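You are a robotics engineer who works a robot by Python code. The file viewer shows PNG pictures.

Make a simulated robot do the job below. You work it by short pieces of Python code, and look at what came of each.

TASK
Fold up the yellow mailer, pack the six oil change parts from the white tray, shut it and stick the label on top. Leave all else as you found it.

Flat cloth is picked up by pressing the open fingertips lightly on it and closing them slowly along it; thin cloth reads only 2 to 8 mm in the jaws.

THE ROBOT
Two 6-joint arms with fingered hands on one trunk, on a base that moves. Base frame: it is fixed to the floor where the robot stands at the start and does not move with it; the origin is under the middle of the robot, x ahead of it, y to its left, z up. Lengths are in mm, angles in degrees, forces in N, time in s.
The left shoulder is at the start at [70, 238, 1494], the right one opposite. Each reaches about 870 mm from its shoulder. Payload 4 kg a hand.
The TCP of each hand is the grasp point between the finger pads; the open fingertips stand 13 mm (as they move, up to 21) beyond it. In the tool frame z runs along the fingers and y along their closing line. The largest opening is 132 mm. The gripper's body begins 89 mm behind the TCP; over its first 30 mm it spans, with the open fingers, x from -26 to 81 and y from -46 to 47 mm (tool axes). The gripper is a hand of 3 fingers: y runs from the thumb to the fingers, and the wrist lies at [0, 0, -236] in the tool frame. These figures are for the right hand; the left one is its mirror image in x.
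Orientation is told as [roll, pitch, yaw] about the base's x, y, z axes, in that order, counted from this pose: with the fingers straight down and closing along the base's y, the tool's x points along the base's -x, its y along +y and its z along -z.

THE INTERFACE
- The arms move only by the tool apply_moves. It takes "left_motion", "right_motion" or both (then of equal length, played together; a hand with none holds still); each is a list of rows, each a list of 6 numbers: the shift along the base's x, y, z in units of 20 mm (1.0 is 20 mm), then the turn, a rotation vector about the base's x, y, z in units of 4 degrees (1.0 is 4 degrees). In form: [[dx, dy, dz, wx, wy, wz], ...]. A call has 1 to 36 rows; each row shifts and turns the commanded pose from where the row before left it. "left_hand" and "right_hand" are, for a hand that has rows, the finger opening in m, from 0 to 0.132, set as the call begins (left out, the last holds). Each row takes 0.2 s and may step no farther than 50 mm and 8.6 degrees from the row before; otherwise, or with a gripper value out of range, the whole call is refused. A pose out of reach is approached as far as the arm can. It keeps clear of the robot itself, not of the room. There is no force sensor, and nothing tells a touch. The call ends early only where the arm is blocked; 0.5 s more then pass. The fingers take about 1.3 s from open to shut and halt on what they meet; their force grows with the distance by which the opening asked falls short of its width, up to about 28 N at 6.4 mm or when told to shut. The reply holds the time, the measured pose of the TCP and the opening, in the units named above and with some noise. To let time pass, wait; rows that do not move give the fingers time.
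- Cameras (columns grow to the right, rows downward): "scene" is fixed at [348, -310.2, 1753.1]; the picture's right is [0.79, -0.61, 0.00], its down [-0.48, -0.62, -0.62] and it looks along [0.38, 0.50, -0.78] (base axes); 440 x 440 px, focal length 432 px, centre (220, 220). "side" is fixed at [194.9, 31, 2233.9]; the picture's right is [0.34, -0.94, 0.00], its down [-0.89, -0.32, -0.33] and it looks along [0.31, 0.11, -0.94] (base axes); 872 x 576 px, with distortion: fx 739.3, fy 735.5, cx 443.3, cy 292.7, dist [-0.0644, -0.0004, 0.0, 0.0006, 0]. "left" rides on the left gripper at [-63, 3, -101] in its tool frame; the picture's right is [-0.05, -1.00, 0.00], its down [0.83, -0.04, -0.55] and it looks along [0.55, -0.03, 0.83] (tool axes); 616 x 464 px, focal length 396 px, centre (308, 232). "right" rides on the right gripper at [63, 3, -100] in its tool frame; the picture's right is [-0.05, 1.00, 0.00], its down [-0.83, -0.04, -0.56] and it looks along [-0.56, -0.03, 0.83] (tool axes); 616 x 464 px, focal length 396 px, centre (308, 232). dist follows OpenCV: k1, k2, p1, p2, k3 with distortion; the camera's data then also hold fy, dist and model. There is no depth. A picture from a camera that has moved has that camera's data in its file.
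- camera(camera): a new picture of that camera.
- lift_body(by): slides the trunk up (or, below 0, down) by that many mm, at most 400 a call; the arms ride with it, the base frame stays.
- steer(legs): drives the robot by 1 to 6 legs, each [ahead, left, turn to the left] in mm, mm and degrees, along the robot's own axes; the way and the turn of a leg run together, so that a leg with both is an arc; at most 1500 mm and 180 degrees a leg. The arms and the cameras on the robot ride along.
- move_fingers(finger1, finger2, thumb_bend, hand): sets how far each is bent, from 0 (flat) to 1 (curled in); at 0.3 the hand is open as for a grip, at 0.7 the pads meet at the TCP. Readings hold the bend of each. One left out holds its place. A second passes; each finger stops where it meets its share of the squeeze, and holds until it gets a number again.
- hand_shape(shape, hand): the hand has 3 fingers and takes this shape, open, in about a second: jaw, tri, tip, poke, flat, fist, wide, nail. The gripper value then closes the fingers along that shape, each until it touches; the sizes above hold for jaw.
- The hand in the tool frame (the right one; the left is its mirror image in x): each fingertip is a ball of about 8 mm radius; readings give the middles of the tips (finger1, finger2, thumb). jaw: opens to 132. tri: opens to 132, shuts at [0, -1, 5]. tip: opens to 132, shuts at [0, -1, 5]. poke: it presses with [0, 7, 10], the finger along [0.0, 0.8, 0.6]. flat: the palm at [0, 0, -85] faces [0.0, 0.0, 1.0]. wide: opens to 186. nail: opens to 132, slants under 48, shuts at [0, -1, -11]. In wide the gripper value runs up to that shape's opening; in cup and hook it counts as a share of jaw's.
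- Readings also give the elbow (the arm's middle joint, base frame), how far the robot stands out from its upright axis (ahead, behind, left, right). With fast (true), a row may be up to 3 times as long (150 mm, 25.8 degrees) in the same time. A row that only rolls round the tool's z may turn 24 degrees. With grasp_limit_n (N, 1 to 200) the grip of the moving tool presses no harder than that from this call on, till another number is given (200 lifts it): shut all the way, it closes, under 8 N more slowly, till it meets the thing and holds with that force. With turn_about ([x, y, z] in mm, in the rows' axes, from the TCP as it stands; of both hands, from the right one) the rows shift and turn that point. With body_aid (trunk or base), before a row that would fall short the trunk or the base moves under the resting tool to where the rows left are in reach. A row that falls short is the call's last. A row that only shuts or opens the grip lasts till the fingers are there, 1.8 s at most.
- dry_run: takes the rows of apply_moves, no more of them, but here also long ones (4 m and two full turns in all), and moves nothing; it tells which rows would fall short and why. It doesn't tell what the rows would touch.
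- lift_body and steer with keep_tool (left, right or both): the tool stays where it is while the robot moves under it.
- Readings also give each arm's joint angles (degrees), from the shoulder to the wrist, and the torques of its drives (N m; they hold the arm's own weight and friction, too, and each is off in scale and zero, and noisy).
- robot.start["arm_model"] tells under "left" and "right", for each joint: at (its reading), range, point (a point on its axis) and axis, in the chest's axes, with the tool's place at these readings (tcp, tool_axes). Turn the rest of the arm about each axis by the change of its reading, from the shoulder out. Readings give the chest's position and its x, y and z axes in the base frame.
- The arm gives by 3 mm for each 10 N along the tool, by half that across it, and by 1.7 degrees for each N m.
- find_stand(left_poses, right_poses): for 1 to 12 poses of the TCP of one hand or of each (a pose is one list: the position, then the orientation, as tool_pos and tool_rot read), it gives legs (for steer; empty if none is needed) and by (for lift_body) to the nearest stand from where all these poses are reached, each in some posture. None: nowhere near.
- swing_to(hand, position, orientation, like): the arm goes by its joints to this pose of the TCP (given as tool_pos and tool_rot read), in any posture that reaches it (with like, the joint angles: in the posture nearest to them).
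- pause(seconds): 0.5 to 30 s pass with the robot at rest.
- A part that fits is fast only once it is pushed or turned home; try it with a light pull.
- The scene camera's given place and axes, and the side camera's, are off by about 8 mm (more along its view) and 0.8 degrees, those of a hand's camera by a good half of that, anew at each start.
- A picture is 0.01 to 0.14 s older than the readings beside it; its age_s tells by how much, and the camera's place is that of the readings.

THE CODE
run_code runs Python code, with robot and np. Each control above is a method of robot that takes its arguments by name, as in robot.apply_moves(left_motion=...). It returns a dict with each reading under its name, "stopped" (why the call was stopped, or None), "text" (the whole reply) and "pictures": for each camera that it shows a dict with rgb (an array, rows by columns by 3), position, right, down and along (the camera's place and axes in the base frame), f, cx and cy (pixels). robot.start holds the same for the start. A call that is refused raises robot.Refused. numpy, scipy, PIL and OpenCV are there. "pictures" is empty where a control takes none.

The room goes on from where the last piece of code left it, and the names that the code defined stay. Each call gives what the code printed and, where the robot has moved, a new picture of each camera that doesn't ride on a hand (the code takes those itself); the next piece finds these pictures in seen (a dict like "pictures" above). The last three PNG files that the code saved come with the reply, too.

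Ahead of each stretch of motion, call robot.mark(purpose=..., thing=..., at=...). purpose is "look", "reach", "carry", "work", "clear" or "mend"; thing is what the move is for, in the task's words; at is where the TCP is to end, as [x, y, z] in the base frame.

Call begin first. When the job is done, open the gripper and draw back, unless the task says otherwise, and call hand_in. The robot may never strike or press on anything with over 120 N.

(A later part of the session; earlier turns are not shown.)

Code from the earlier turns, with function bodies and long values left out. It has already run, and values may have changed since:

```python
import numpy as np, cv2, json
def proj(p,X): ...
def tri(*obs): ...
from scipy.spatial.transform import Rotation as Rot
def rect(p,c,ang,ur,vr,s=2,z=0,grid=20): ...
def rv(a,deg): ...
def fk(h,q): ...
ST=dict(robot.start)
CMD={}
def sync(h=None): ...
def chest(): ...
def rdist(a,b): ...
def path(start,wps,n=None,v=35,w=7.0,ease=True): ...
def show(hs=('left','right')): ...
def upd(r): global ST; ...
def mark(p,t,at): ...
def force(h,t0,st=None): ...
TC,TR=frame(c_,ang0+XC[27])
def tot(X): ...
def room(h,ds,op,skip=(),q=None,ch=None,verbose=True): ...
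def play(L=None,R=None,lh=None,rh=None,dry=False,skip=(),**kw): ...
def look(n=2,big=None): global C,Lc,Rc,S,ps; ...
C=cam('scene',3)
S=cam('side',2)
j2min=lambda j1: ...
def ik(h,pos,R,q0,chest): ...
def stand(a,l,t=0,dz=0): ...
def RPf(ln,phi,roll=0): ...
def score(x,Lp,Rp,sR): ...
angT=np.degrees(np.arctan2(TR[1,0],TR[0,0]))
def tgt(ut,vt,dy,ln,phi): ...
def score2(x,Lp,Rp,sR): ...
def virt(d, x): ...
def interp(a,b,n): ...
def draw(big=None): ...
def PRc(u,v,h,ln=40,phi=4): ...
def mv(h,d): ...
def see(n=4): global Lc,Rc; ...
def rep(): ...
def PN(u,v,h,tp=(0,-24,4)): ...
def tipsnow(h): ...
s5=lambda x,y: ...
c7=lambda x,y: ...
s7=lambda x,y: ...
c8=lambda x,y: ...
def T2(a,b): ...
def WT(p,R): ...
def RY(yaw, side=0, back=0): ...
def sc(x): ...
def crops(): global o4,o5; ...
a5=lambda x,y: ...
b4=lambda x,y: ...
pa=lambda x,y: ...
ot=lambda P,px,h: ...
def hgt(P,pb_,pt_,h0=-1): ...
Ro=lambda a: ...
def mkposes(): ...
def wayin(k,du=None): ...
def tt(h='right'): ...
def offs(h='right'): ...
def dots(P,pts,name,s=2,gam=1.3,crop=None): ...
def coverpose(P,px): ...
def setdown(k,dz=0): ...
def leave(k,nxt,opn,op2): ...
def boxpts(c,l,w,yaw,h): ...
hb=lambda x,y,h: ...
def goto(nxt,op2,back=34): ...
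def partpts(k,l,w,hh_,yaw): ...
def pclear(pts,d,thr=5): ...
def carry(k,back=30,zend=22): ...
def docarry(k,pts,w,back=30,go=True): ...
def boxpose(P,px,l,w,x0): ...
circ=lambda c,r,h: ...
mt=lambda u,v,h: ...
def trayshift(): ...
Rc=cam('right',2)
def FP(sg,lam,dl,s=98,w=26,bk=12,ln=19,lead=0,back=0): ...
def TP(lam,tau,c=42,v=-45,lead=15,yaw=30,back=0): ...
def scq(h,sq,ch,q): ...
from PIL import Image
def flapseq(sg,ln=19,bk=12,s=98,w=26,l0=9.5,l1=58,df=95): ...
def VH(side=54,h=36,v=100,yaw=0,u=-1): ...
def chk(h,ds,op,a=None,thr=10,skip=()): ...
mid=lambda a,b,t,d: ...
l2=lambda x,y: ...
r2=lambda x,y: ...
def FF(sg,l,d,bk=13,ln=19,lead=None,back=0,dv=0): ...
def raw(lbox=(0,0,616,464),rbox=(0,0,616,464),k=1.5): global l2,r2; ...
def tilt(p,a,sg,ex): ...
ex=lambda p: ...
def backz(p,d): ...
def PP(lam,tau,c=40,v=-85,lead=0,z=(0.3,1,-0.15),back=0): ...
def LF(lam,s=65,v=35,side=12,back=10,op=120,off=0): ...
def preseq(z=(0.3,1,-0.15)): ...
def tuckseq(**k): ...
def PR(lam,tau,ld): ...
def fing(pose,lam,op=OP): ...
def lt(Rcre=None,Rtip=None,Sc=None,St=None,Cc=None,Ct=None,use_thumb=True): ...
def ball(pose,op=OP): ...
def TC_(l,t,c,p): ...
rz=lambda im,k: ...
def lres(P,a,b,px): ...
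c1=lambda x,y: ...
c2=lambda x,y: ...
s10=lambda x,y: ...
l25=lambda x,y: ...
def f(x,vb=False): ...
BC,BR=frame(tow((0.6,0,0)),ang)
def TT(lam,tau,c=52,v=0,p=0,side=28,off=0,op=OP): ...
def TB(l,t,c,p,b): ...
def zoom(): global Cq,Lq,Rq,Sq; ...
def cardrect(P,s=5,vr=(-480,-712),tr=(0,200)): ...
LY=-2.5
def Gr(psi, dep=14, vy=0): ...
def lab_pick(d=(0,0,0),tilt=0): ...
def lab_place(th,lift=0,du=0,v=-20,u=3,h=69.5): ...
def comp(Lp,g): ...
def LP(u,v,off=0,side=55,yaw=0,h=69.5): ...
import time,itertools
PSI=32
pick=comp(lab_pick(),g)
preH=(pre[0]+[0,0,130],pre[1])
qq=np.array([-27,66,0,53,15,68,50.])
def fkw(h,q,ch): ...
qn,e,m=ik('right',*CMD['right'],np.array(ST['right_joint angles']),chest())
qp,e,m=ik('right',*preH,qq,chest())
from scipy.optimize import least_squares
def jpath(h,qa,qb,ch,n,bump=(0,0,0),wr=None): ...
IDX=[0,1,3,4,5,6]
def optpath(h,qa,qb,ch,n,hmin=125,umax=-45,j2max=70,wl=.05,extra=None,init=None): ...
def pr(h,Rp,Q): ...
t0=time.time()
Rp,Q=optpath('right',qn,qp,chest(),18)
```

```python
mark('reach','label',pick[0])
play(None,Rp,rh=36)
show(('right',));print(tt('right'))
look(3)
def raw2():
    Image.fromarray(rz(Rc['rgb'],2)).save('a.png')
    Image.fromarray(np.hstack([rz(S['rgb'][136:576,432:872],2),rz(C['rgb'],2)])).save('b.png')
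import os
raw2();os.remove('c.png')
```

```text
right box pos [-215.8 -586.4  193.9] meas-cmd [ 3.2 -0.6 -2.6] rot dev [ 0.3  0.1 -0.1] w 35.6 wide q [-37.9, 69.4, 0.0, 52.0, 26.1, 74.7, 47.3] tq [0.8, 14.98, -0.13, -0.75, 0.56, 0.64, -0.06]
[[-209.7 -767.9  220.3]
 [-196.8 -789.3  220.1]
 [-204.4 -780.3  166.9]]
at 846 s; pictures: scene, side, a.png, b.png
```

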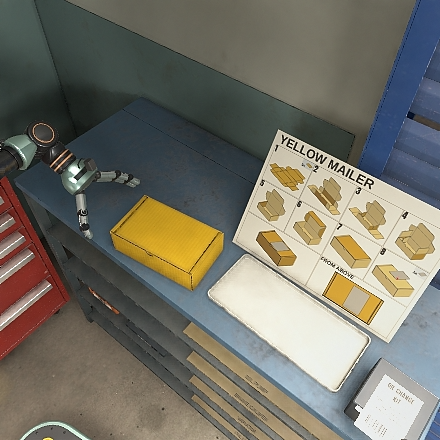

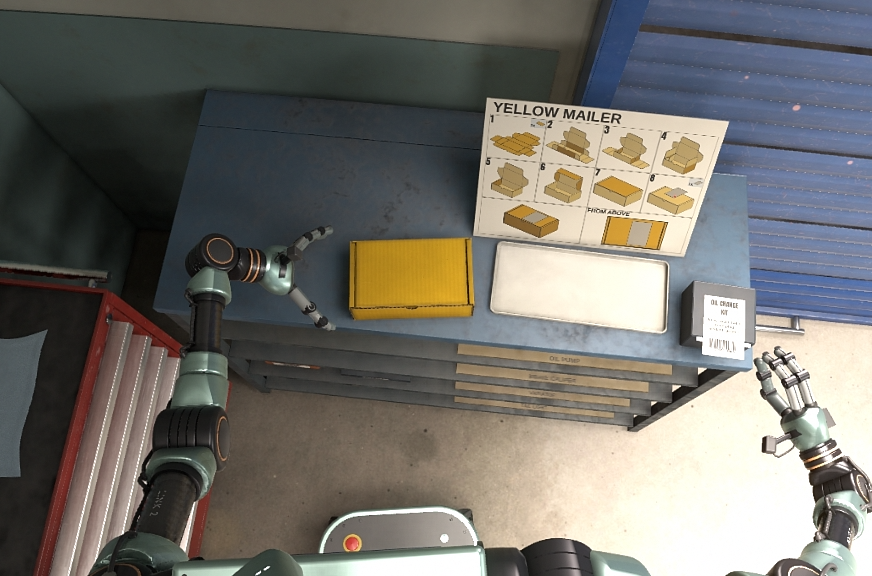

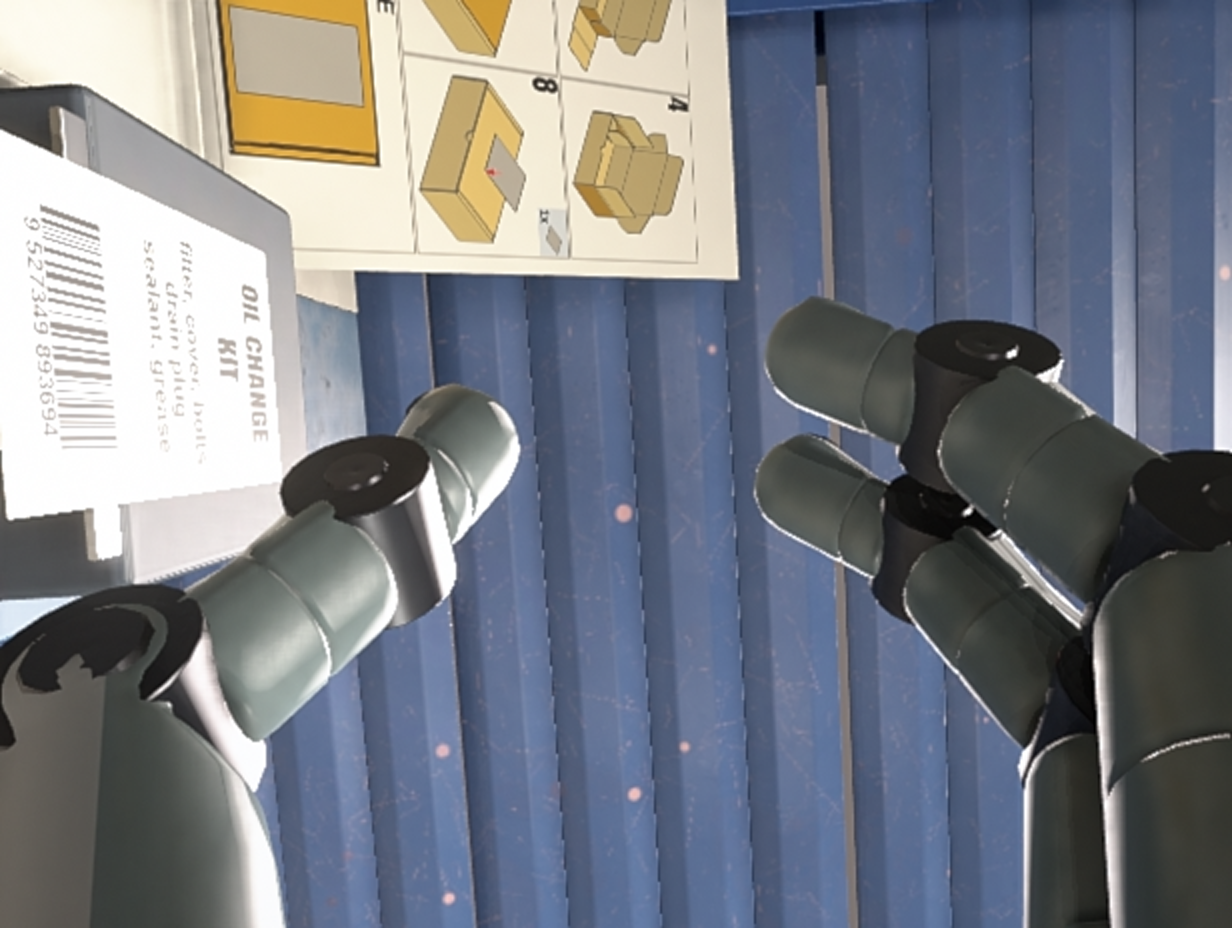

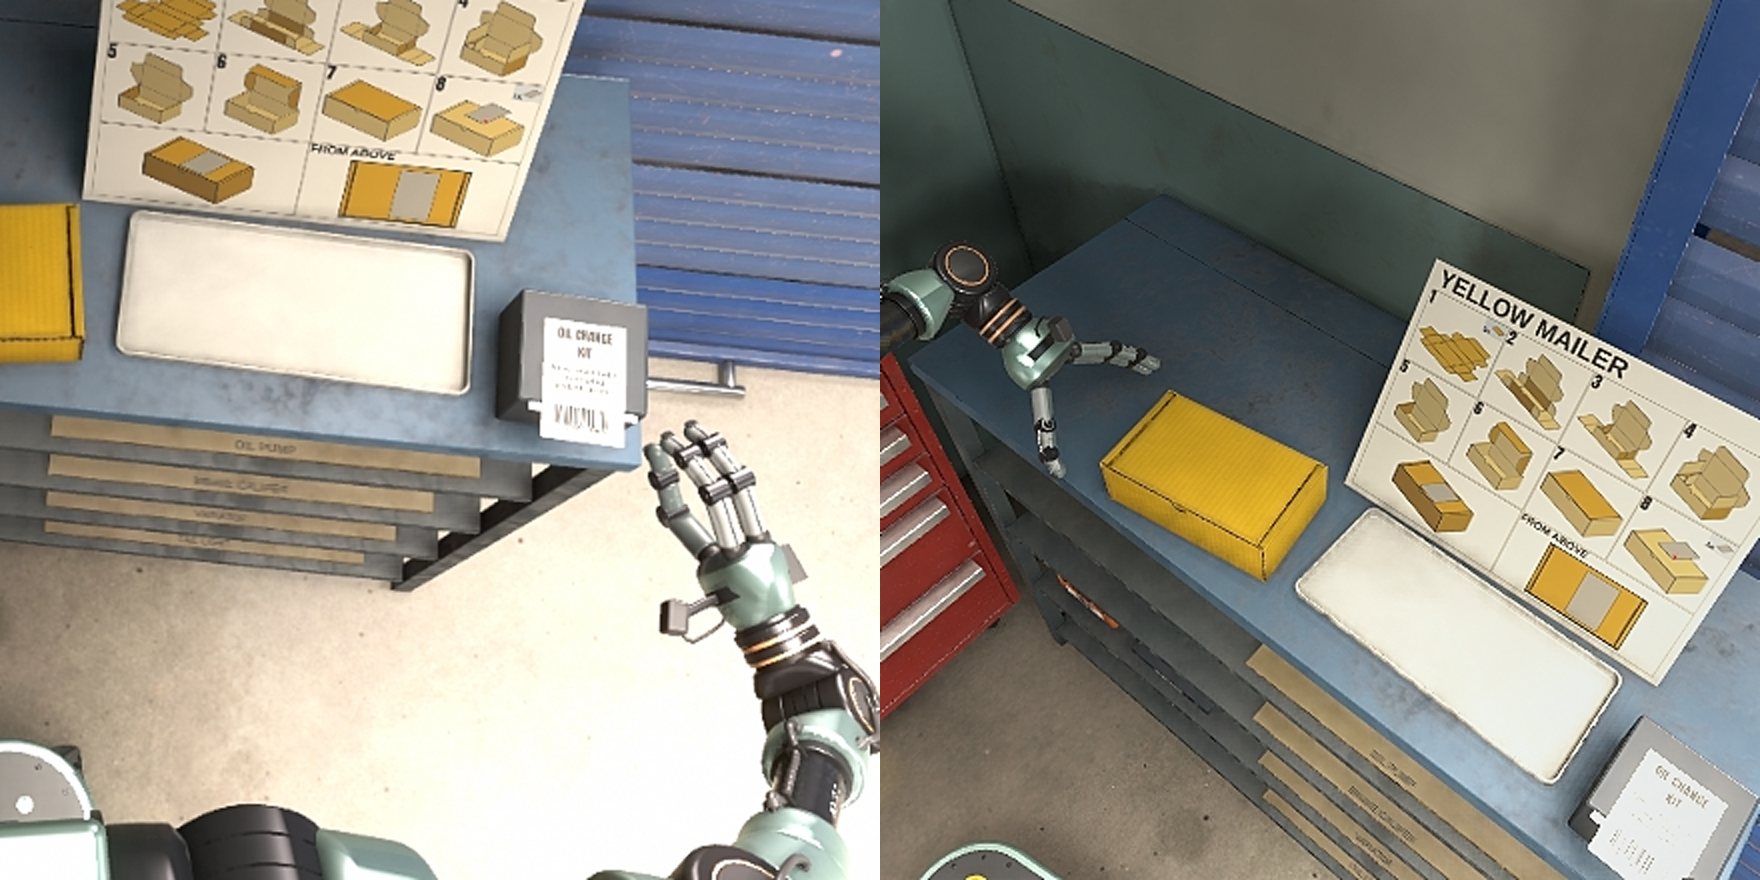

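```python
R_hi=Rc;S_hi=S;C_hi=C
def labc(Lp): return np.array([[58,38.5,0],[58,-38.5,0],[-58,-38.5,0],[-58,38.5,0]])@Lp[1].T+Lp[0]
Xc=labc(lab_pick())
for nm_,X,px in(('far-left',Xc[0],(266/2-.25,250/2-.25)),('near-right',Xc[2],(7/2-.25,519/2-.25))):
    print(nm_,tot(X),proj(Rc,X),px);Y,r_=tri((Rc,*px),(S,*proj(S,X)[0]));print(tot(Y),r_)
def ovl(P,X,k,box=None):
    im=rz(P['rgb'],k).copy();uv=(proj(P,X)+.5)*k-.5
    cv2.polylines(im,[uv.round().astype(np.int32)],True,(255,0,0),1)
    return im if box is None else im[box[1]*k:box[3]*k,box[0]*k:box[2]*k]
Image.fromarray(ovl(Rc,Xc,4,(0,20,220,320))).save('a.png')
Image.fromarray(rect(S,BC,np.degrees(np.arctan2(BR[1,0],BR[0,0])),(-110,110),(-140,140),4,69)).save('b.png')
Image.fromarray(rect(C,BC,np.degrees(np.arctan2(BR[1,0],BR[0,0])),(-110,110),(-140,140),4,69)).save('c.png')
```

```text
far-left [ -55.4 -718.1   66. ] [[124.7 127.8]] (132.75, 124.75)
[ -57.5 -716.4   72.3] [np.float64(0.4812458477033786), np.float64(0.4812458477035447)]
near-right [-174.6 -789.9   66. ] [[ -8.5 258.7]] (3.25, 259.25)
[-175.5 -789.3   70.6] [np.float64(1.1713415895254147), np.float64(1.171341589525375)]
at 846 s; pictures: a.png, b.png, c.png
```

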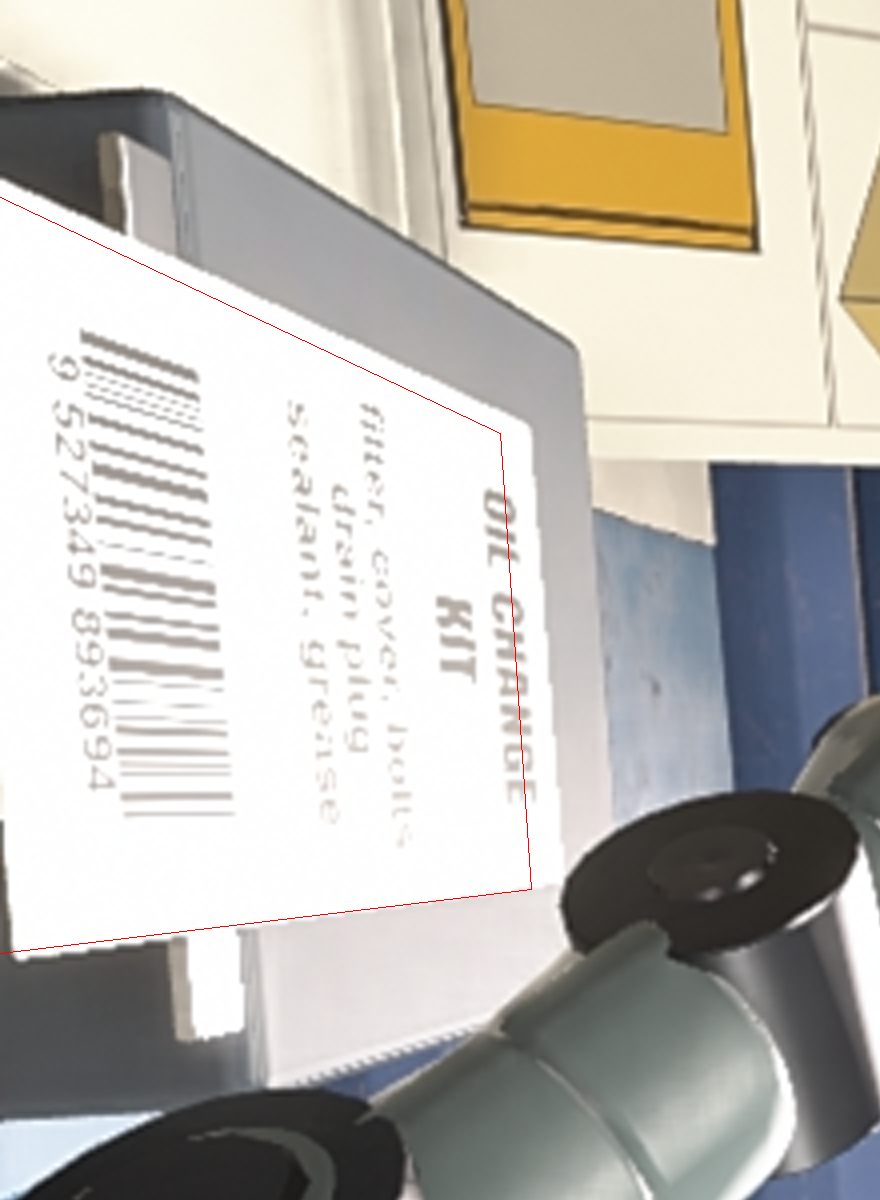

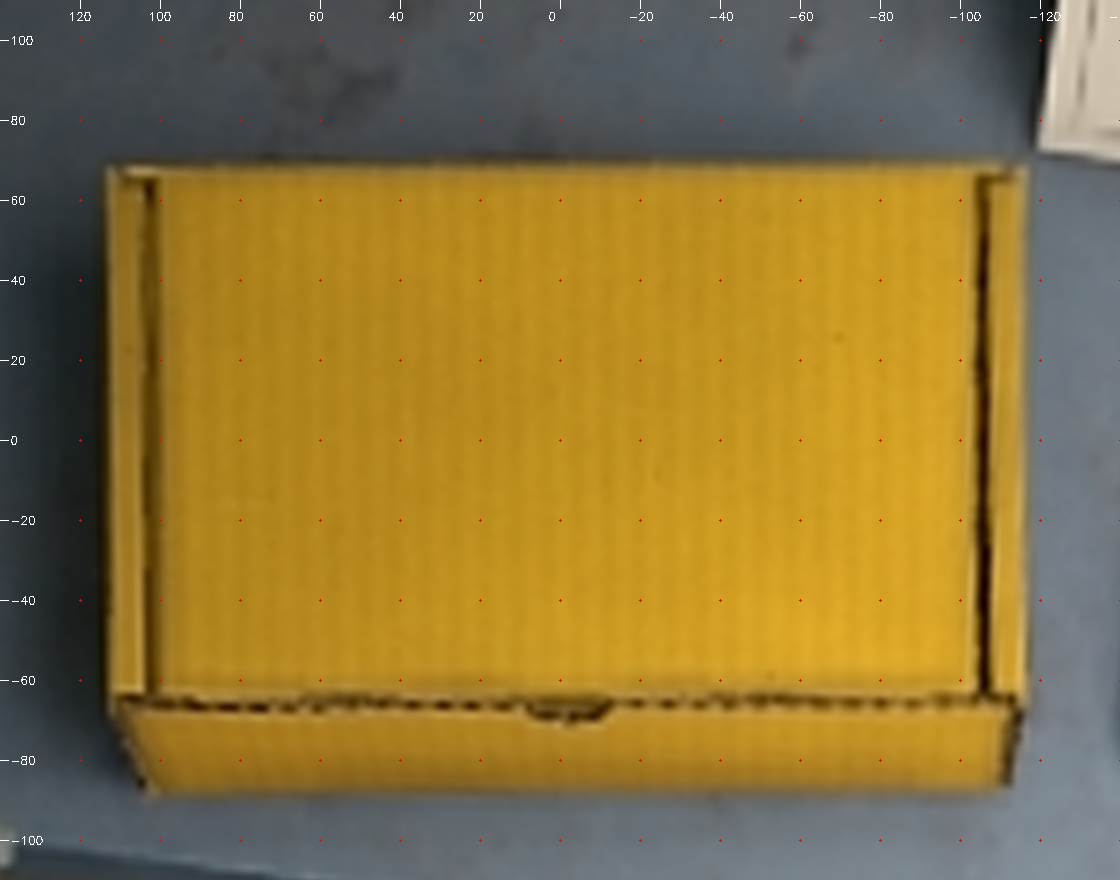

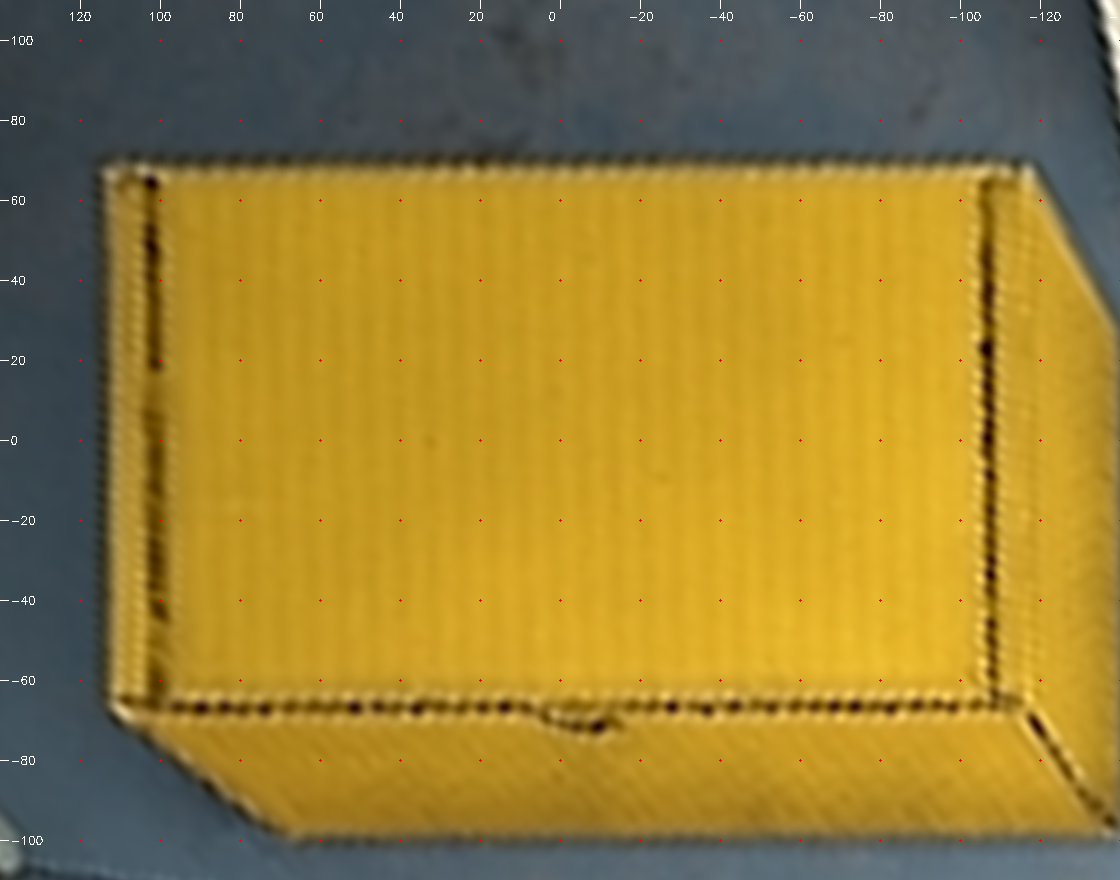

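```python
mark('reach','label',pick[0]+[0,0,5])
r=upd(robot.lift_body(by=-123,keep_tool='left'));print(r['text'][:300]);sync()
show();print(tt('right'),tot(chest()[0]))
look(3);raw2();os.remove('c.png')
```

```text
time_s: 848.9
left_tool_pos: [567.0, 383.1, 947.5]
left_tool_rot: [-0.1, -49.9, -64.0]
left_width: 169.7
left_shape: wide
left_bend: [0.11, 0.11, 0.0]
left_fingertips: [[-12.1, 93.6, -7.8], [12.7, 94.2, -7.1], [-0.1, -94.7, -9.2]]
left_joint angles: [39.4, 0.8, 0.0, 66.6, 51.4, -98.4, 13.9]
left_joi
left box pos [ -6.  147.1  64.9] meas-cmd [0. 0. 0.] rot dev [0. 0. 0.] w 169.7 wide q [39.4, 0.8, 0.0, 66.6, 51.4, -98.4, 13.9] tq [15.02, 0.22, -0.05, 6.0, 0.6, 0.18, -0.07]
right box pos [-216.4 -585.5   71.8] meas-cmd [0. 0. 0.] rot dev [0. 0. 0.] w 35.6 wide q [-36.1, 68.2, 0.0, 51.0, 23.9, 74.7, 48.0] tq [1.73, 15.63, 0.06, -0.63, 0.58, 0.63, 0.01]
[[-210.5 -767.1   98.2]
 [-197.5 -788.5   98. ]
 [-205.1 -779.5   44.8]] [-694.8 -192.8  386.3]
at 849 s; pictures: scene, side, a.png, b.png
```

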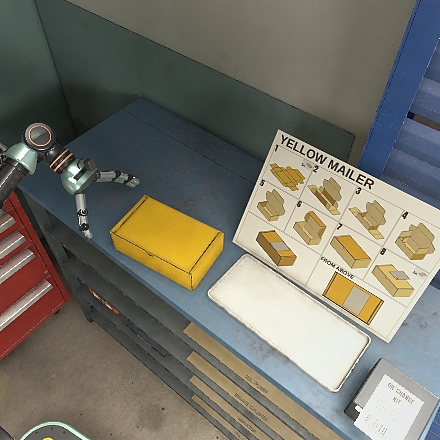

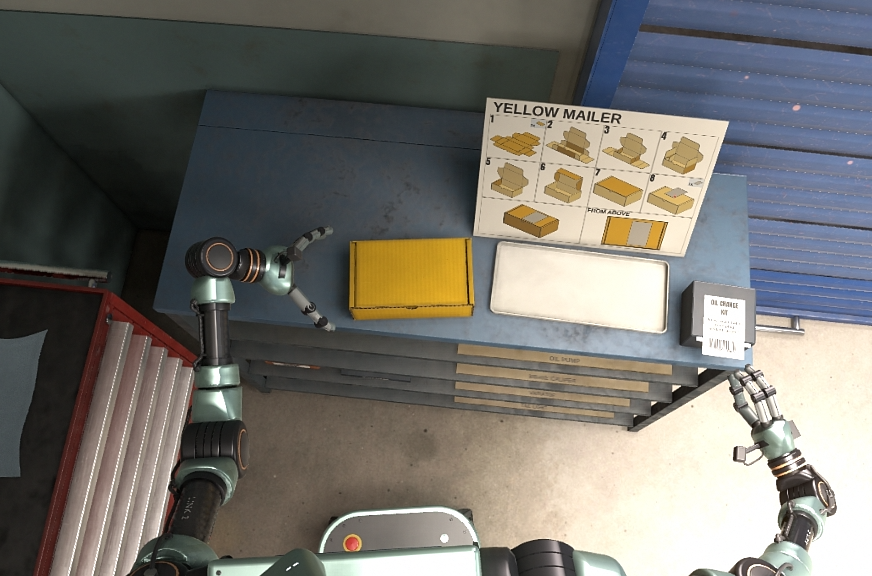

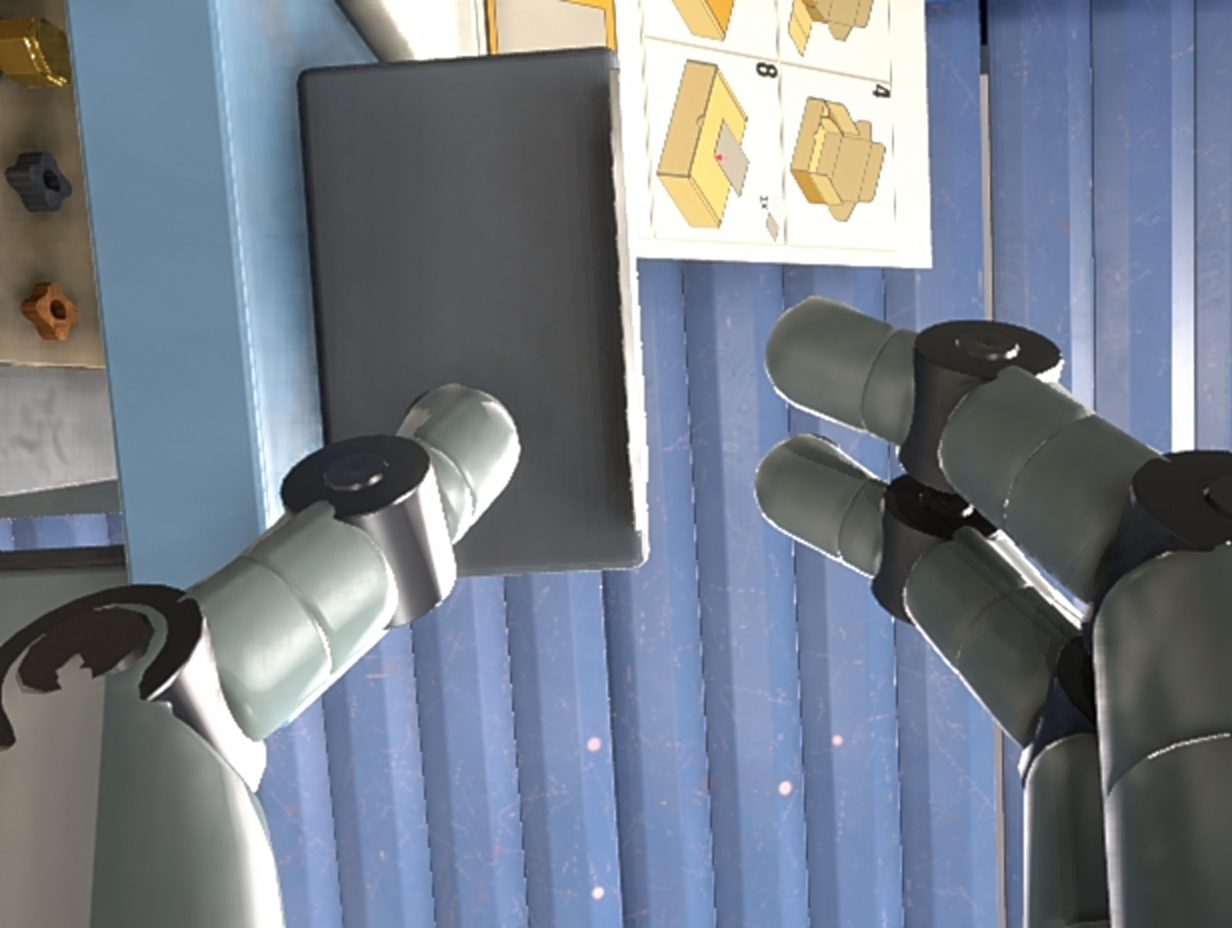

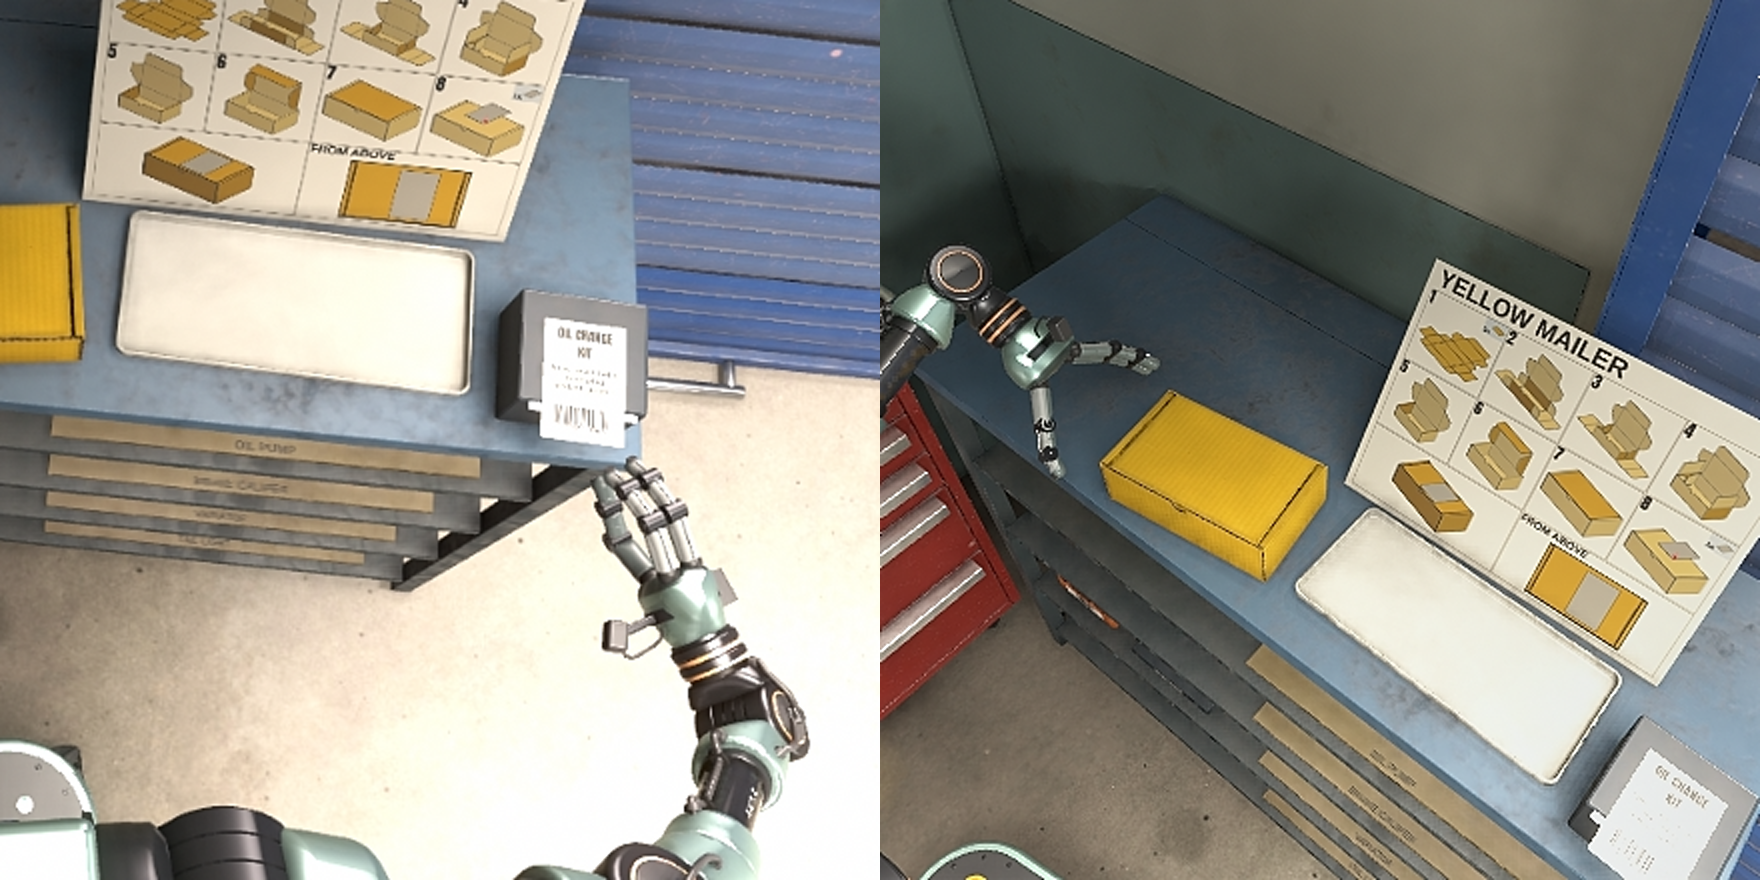

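```python
R_lo=Rc
print('strip L',[tot(x) if i==0 else x for i,x in enumerate(tri((R_hi,29,54),(R_lo,307.5,34.5)))])
print('strip R',[tot(x) if i==0 else x for i,x in enumerate(tri((R_hi,47.5,278.8),(R_lo,321,280.5)))])
for h_ in (69,70,71,72):
    print(h_,'nr',ot(R_hi,(3.25,259.25),h_),'fl',ot(R_hi,(132.6,125),h_),'left edge',ot(R_hi,(0,64),h_),'fr',ot(R_hi,(141,240),h_),'near edge',ot(R_hi,(0,220),h_))
im=rz(Rc['rgb'],4).copy()
for h_,c_ in((66,(255,0,0)),(74,(0,255,0))):
    X=labc(WT(np.array([-116.5,-753,h_]),rv((0,0,1),LY)))[2:];uv=(proj(Rc,X)+.5)*4-.5;cv2.polylines(im,[uv.round().astype(np.int32)],False,c_,1)
for t_ in tt('right'):
    uv=(proj(Rc,WT(t_,np.eye(3))[0])[0]+.5)*4-.5;cv2.circle(im,tuple(uv.round().astype(int)),3,(255,0,0),-1)
Image.fromarray(im[50:1250,750:1800]).save('a.png');os.remove('b.png')
print(tot(Rc['position']))
```

```text
strip L [array([-149.6, -702.8,   71.3]), [np.float64(1.349737829755476), np.float64(1.3497378297554403)]]
strip R [array([-153.3, -804.7,   71.5]), [np.float64(2.2981387356546232), np.float64(2.298138735654569)]]
69 nr [-172.6 -790.6   69. ] fl [ -49.8 -715.3   69. ] left edge [-163.3 -712.9   69. ] fr [ -52.2 -794.6   69. ] near edge [-172.1 -775.2   69. ]
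70 nr [-173.9 -790.5   70. ] fl [ -52.  -715.8   70. ] left edge [-164.5 -713.4   70. ] fr [ -54.4 -794.4   70. ] near edge [-173.3 -775.2   70. ]
71 nr [-175.1 -790.4   71. ] fl [ -54.2 -716.3   71. ] left edge [-165.8 -713.9   71. ] fr [ -56.6 -794.3   71. ] near edge [-174.5 -775.2   71. ]
72 nr [-176.3 -790.3   72. ] fl [ -56.4 -716.8   72. ] left edge [-167.1 -714.4   72. ] fr [ -58.8 -794.1   72. ] near edge [-175.7 -775.2   72. ]
[-324.5 -772.5   71.8]
at 849 s; pictures: a.png
```

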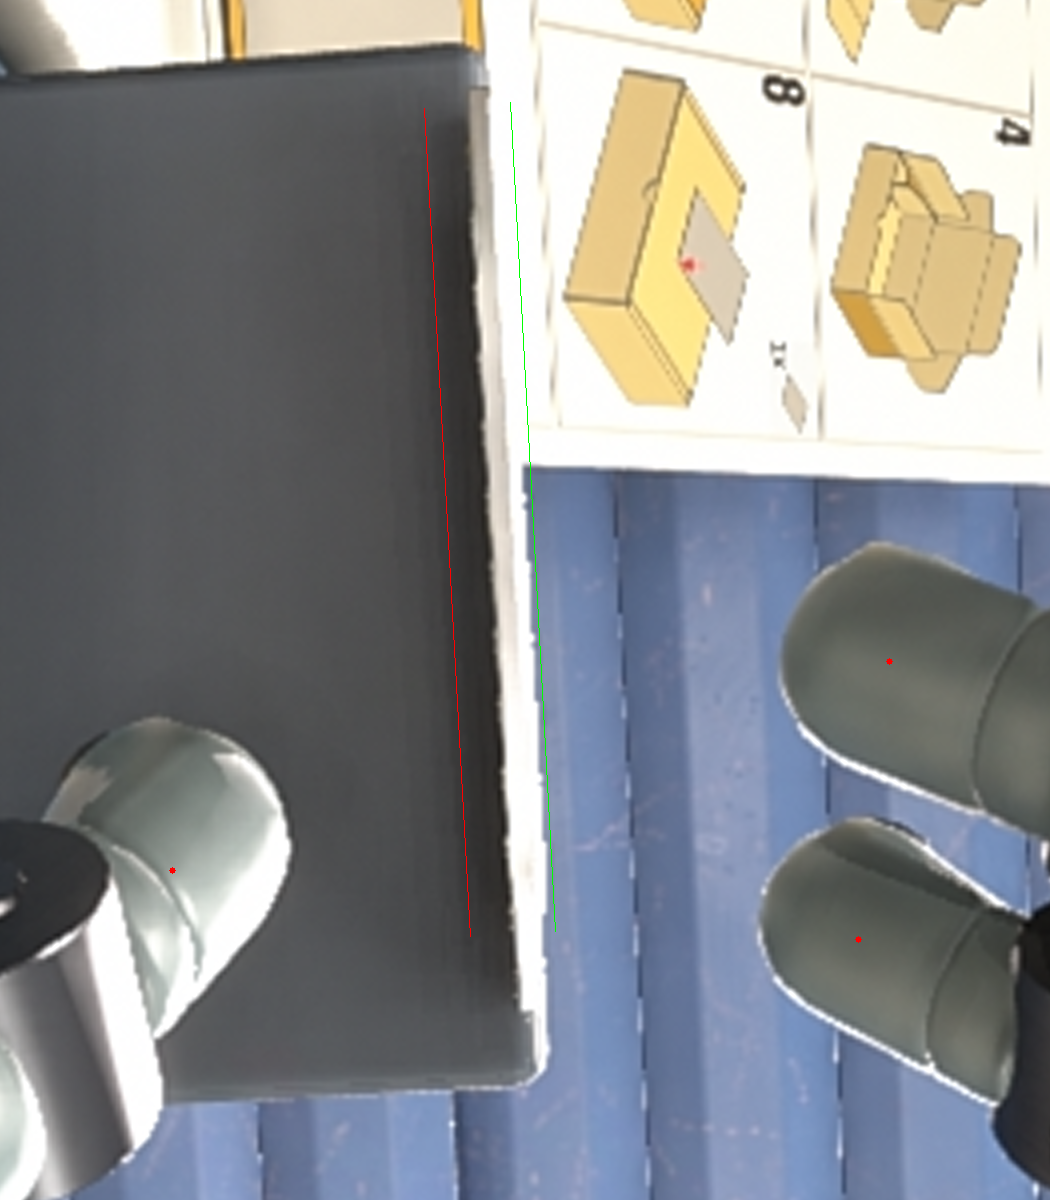

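```python
LB0=np.array([-117.5,-753.5,72.5]);LY=-2.3
g=Gr(PSI,13.5);pick=comp(lab_pick(),g)
print(tot(pick[0]),tot(CMD['right'][0]),rdist(pick[1],CMD['right'][1]))
mark('reach','label',pick[0])
Rp=path(CMD['right'],[pick],v=14)
print(scq('right',Rp,chest(),np.array(ST['right_joint angles']))[0])
play(None,Rp,rh=18,skip=('disp',))
show(('right',));print(tt('right'))
look(3)
def raw3():
    Image.fromarray(rz(Rc['rgb'],2)).save('a.png')
    Image.fromarray(np.hstack([rect(S,TC,angT,(-220,-10),(-850,-670),4,70),rect(C,TC,angT,(-220,-10),(-850,-670),4,70)])).save('b.png')
raw3()
```

```text
[-165.9 -753.9   73. ] [-209.2 -780.7   71.8] 0.44497139639007904
[15, 16, 16, 16, 16]
right box pos [-169.5 -565.3   73.8] meas-cmd [ 0.4 -0.6  0.8] rot dev [-0.1 -0.1  0.1] w 17.1 wide q [-28.3, 66.6, 0.0, 54.2, 17.3, 67.8, 50.1] tq [2.02, 16.38, -0.01, 0.06, 0.59, 0.72, -0.03]
[[-166.9 -741.3   90. ]
 [-155.5 -761.9   90.8]
 [-160.9 -753.3   56.4]]
at 850 s; pictures: scene, side, c.png, a.png, b.png
```

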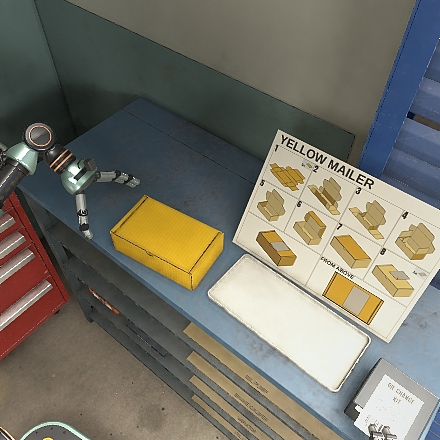

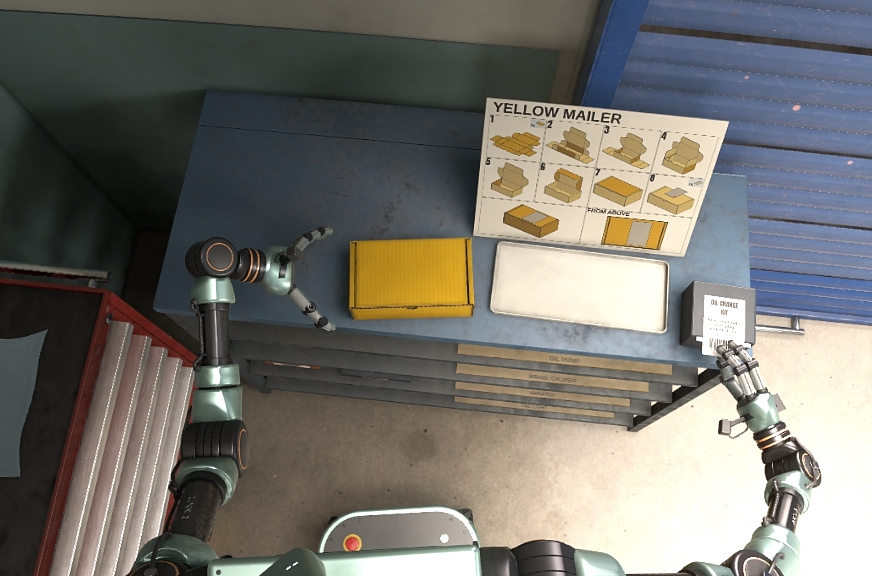

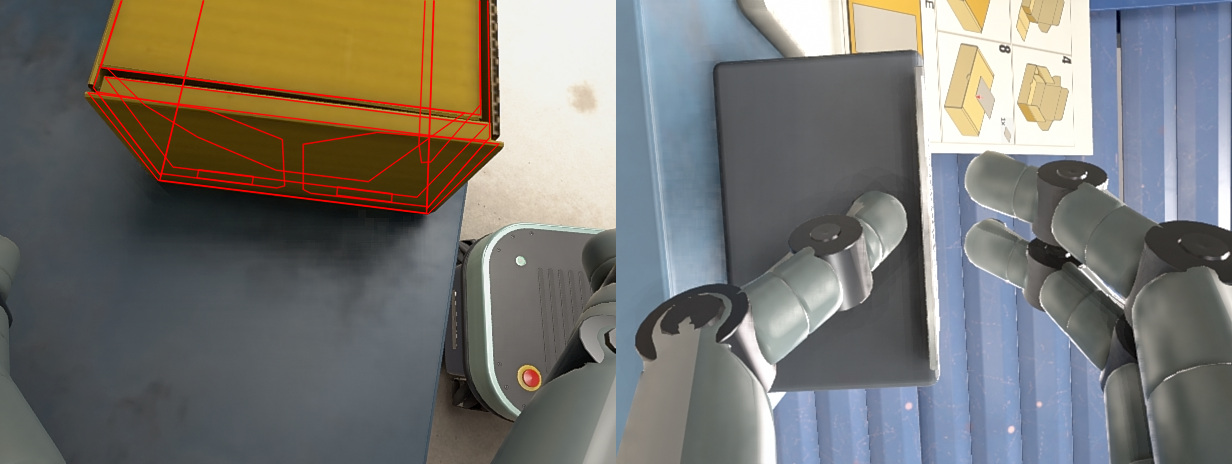

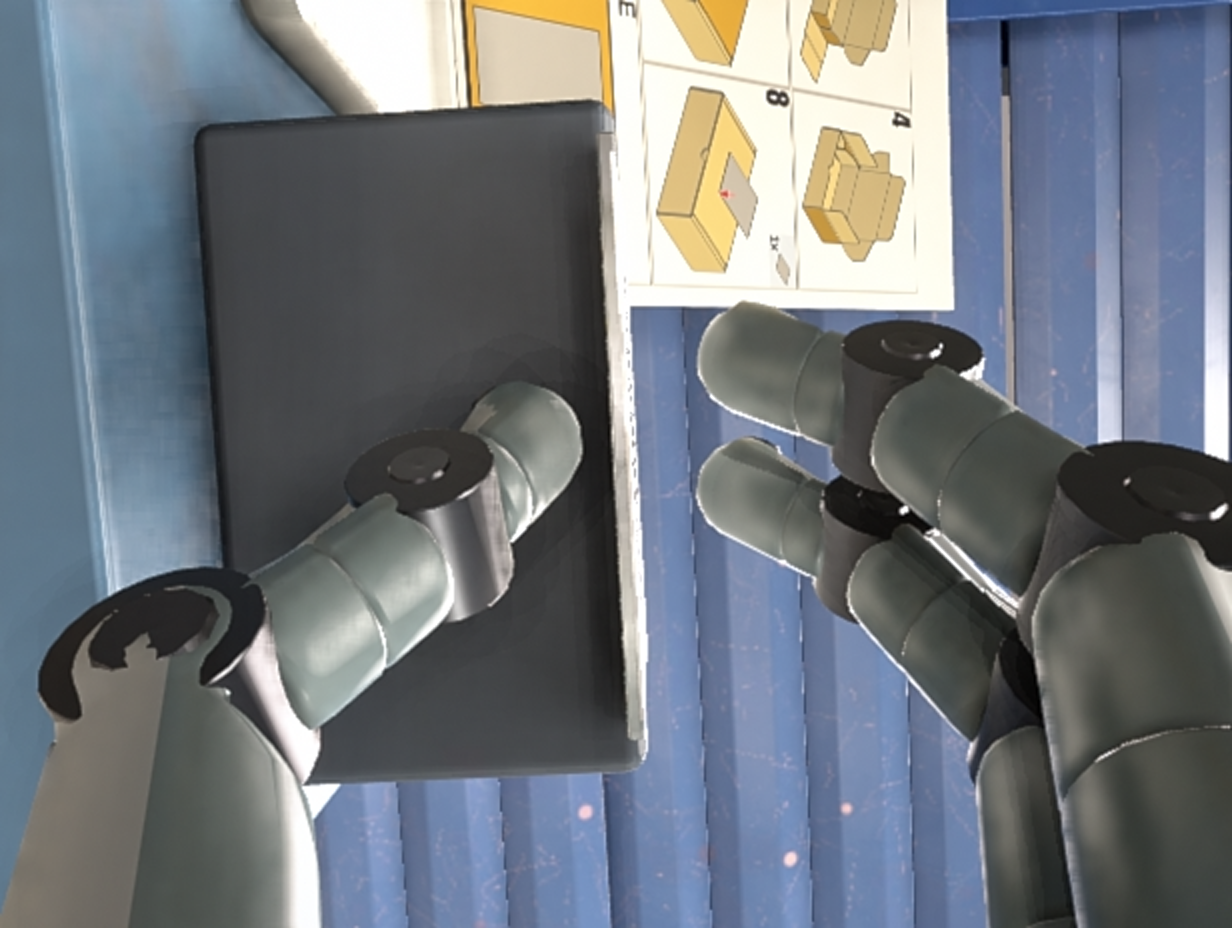

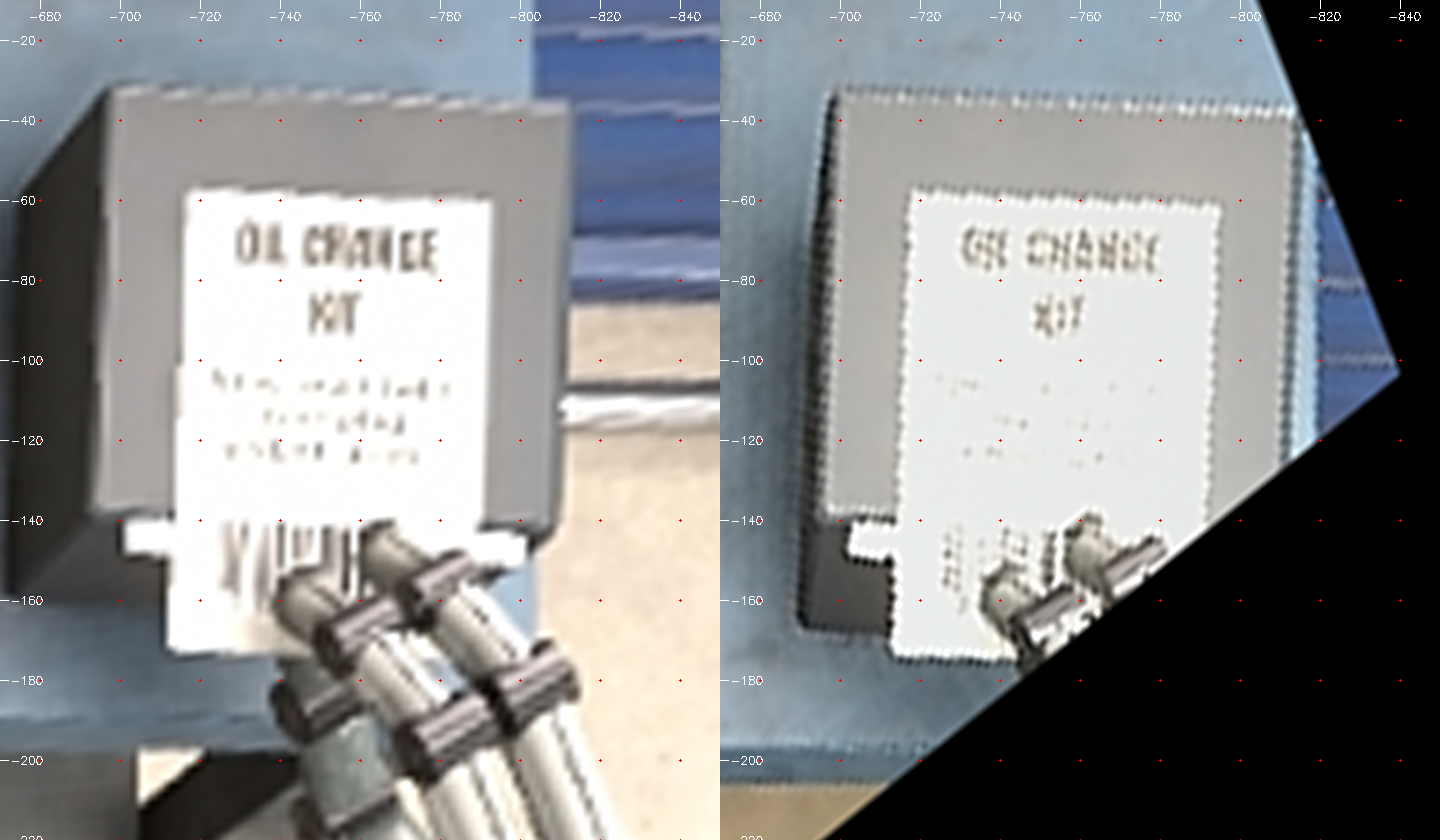

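```python
mark('reach','label',pick[0])
tq0=list(ST['right_joint torques'])
p_=(CMD['right'][0]+[0,0,-.8],CMD['right'][1])
play(None,[p_],rh=0,skip=('disp',),grasp_limit_n=10)
upd(robot.pause(seconds=.5))
show(('right',));print(tt('right'),ST['right_fingertips'],force('right',tq0))
look(3);raw3();os.remove('c.png')
```

```text
right box pos [-168.5 -563.6   72.1] meas-cmd [ 1.4  1.1 -0.1] rot dev [-0.1 -0.2  0.3] w 0.0 wide q [-27.6, 66.2, 0.0, 53.8, 16.4, 67.8, 50.4] tq [1.79, 15.16, -0.15, -0.43, 0.4, 0.47, -0.03]
[[-167.9 -740.    79.1]
 [-153.5 -761.4   78.9]
 [-161.8 -750.8   65.8]] [[12.5, 7.0, 3.5], [-13.2, 6.7, 5.3], [0.2, -6.3, 3.4]] [0.3 0.4 1.5]
at 852 s; pictures: scene, side, a.png, b.png
```

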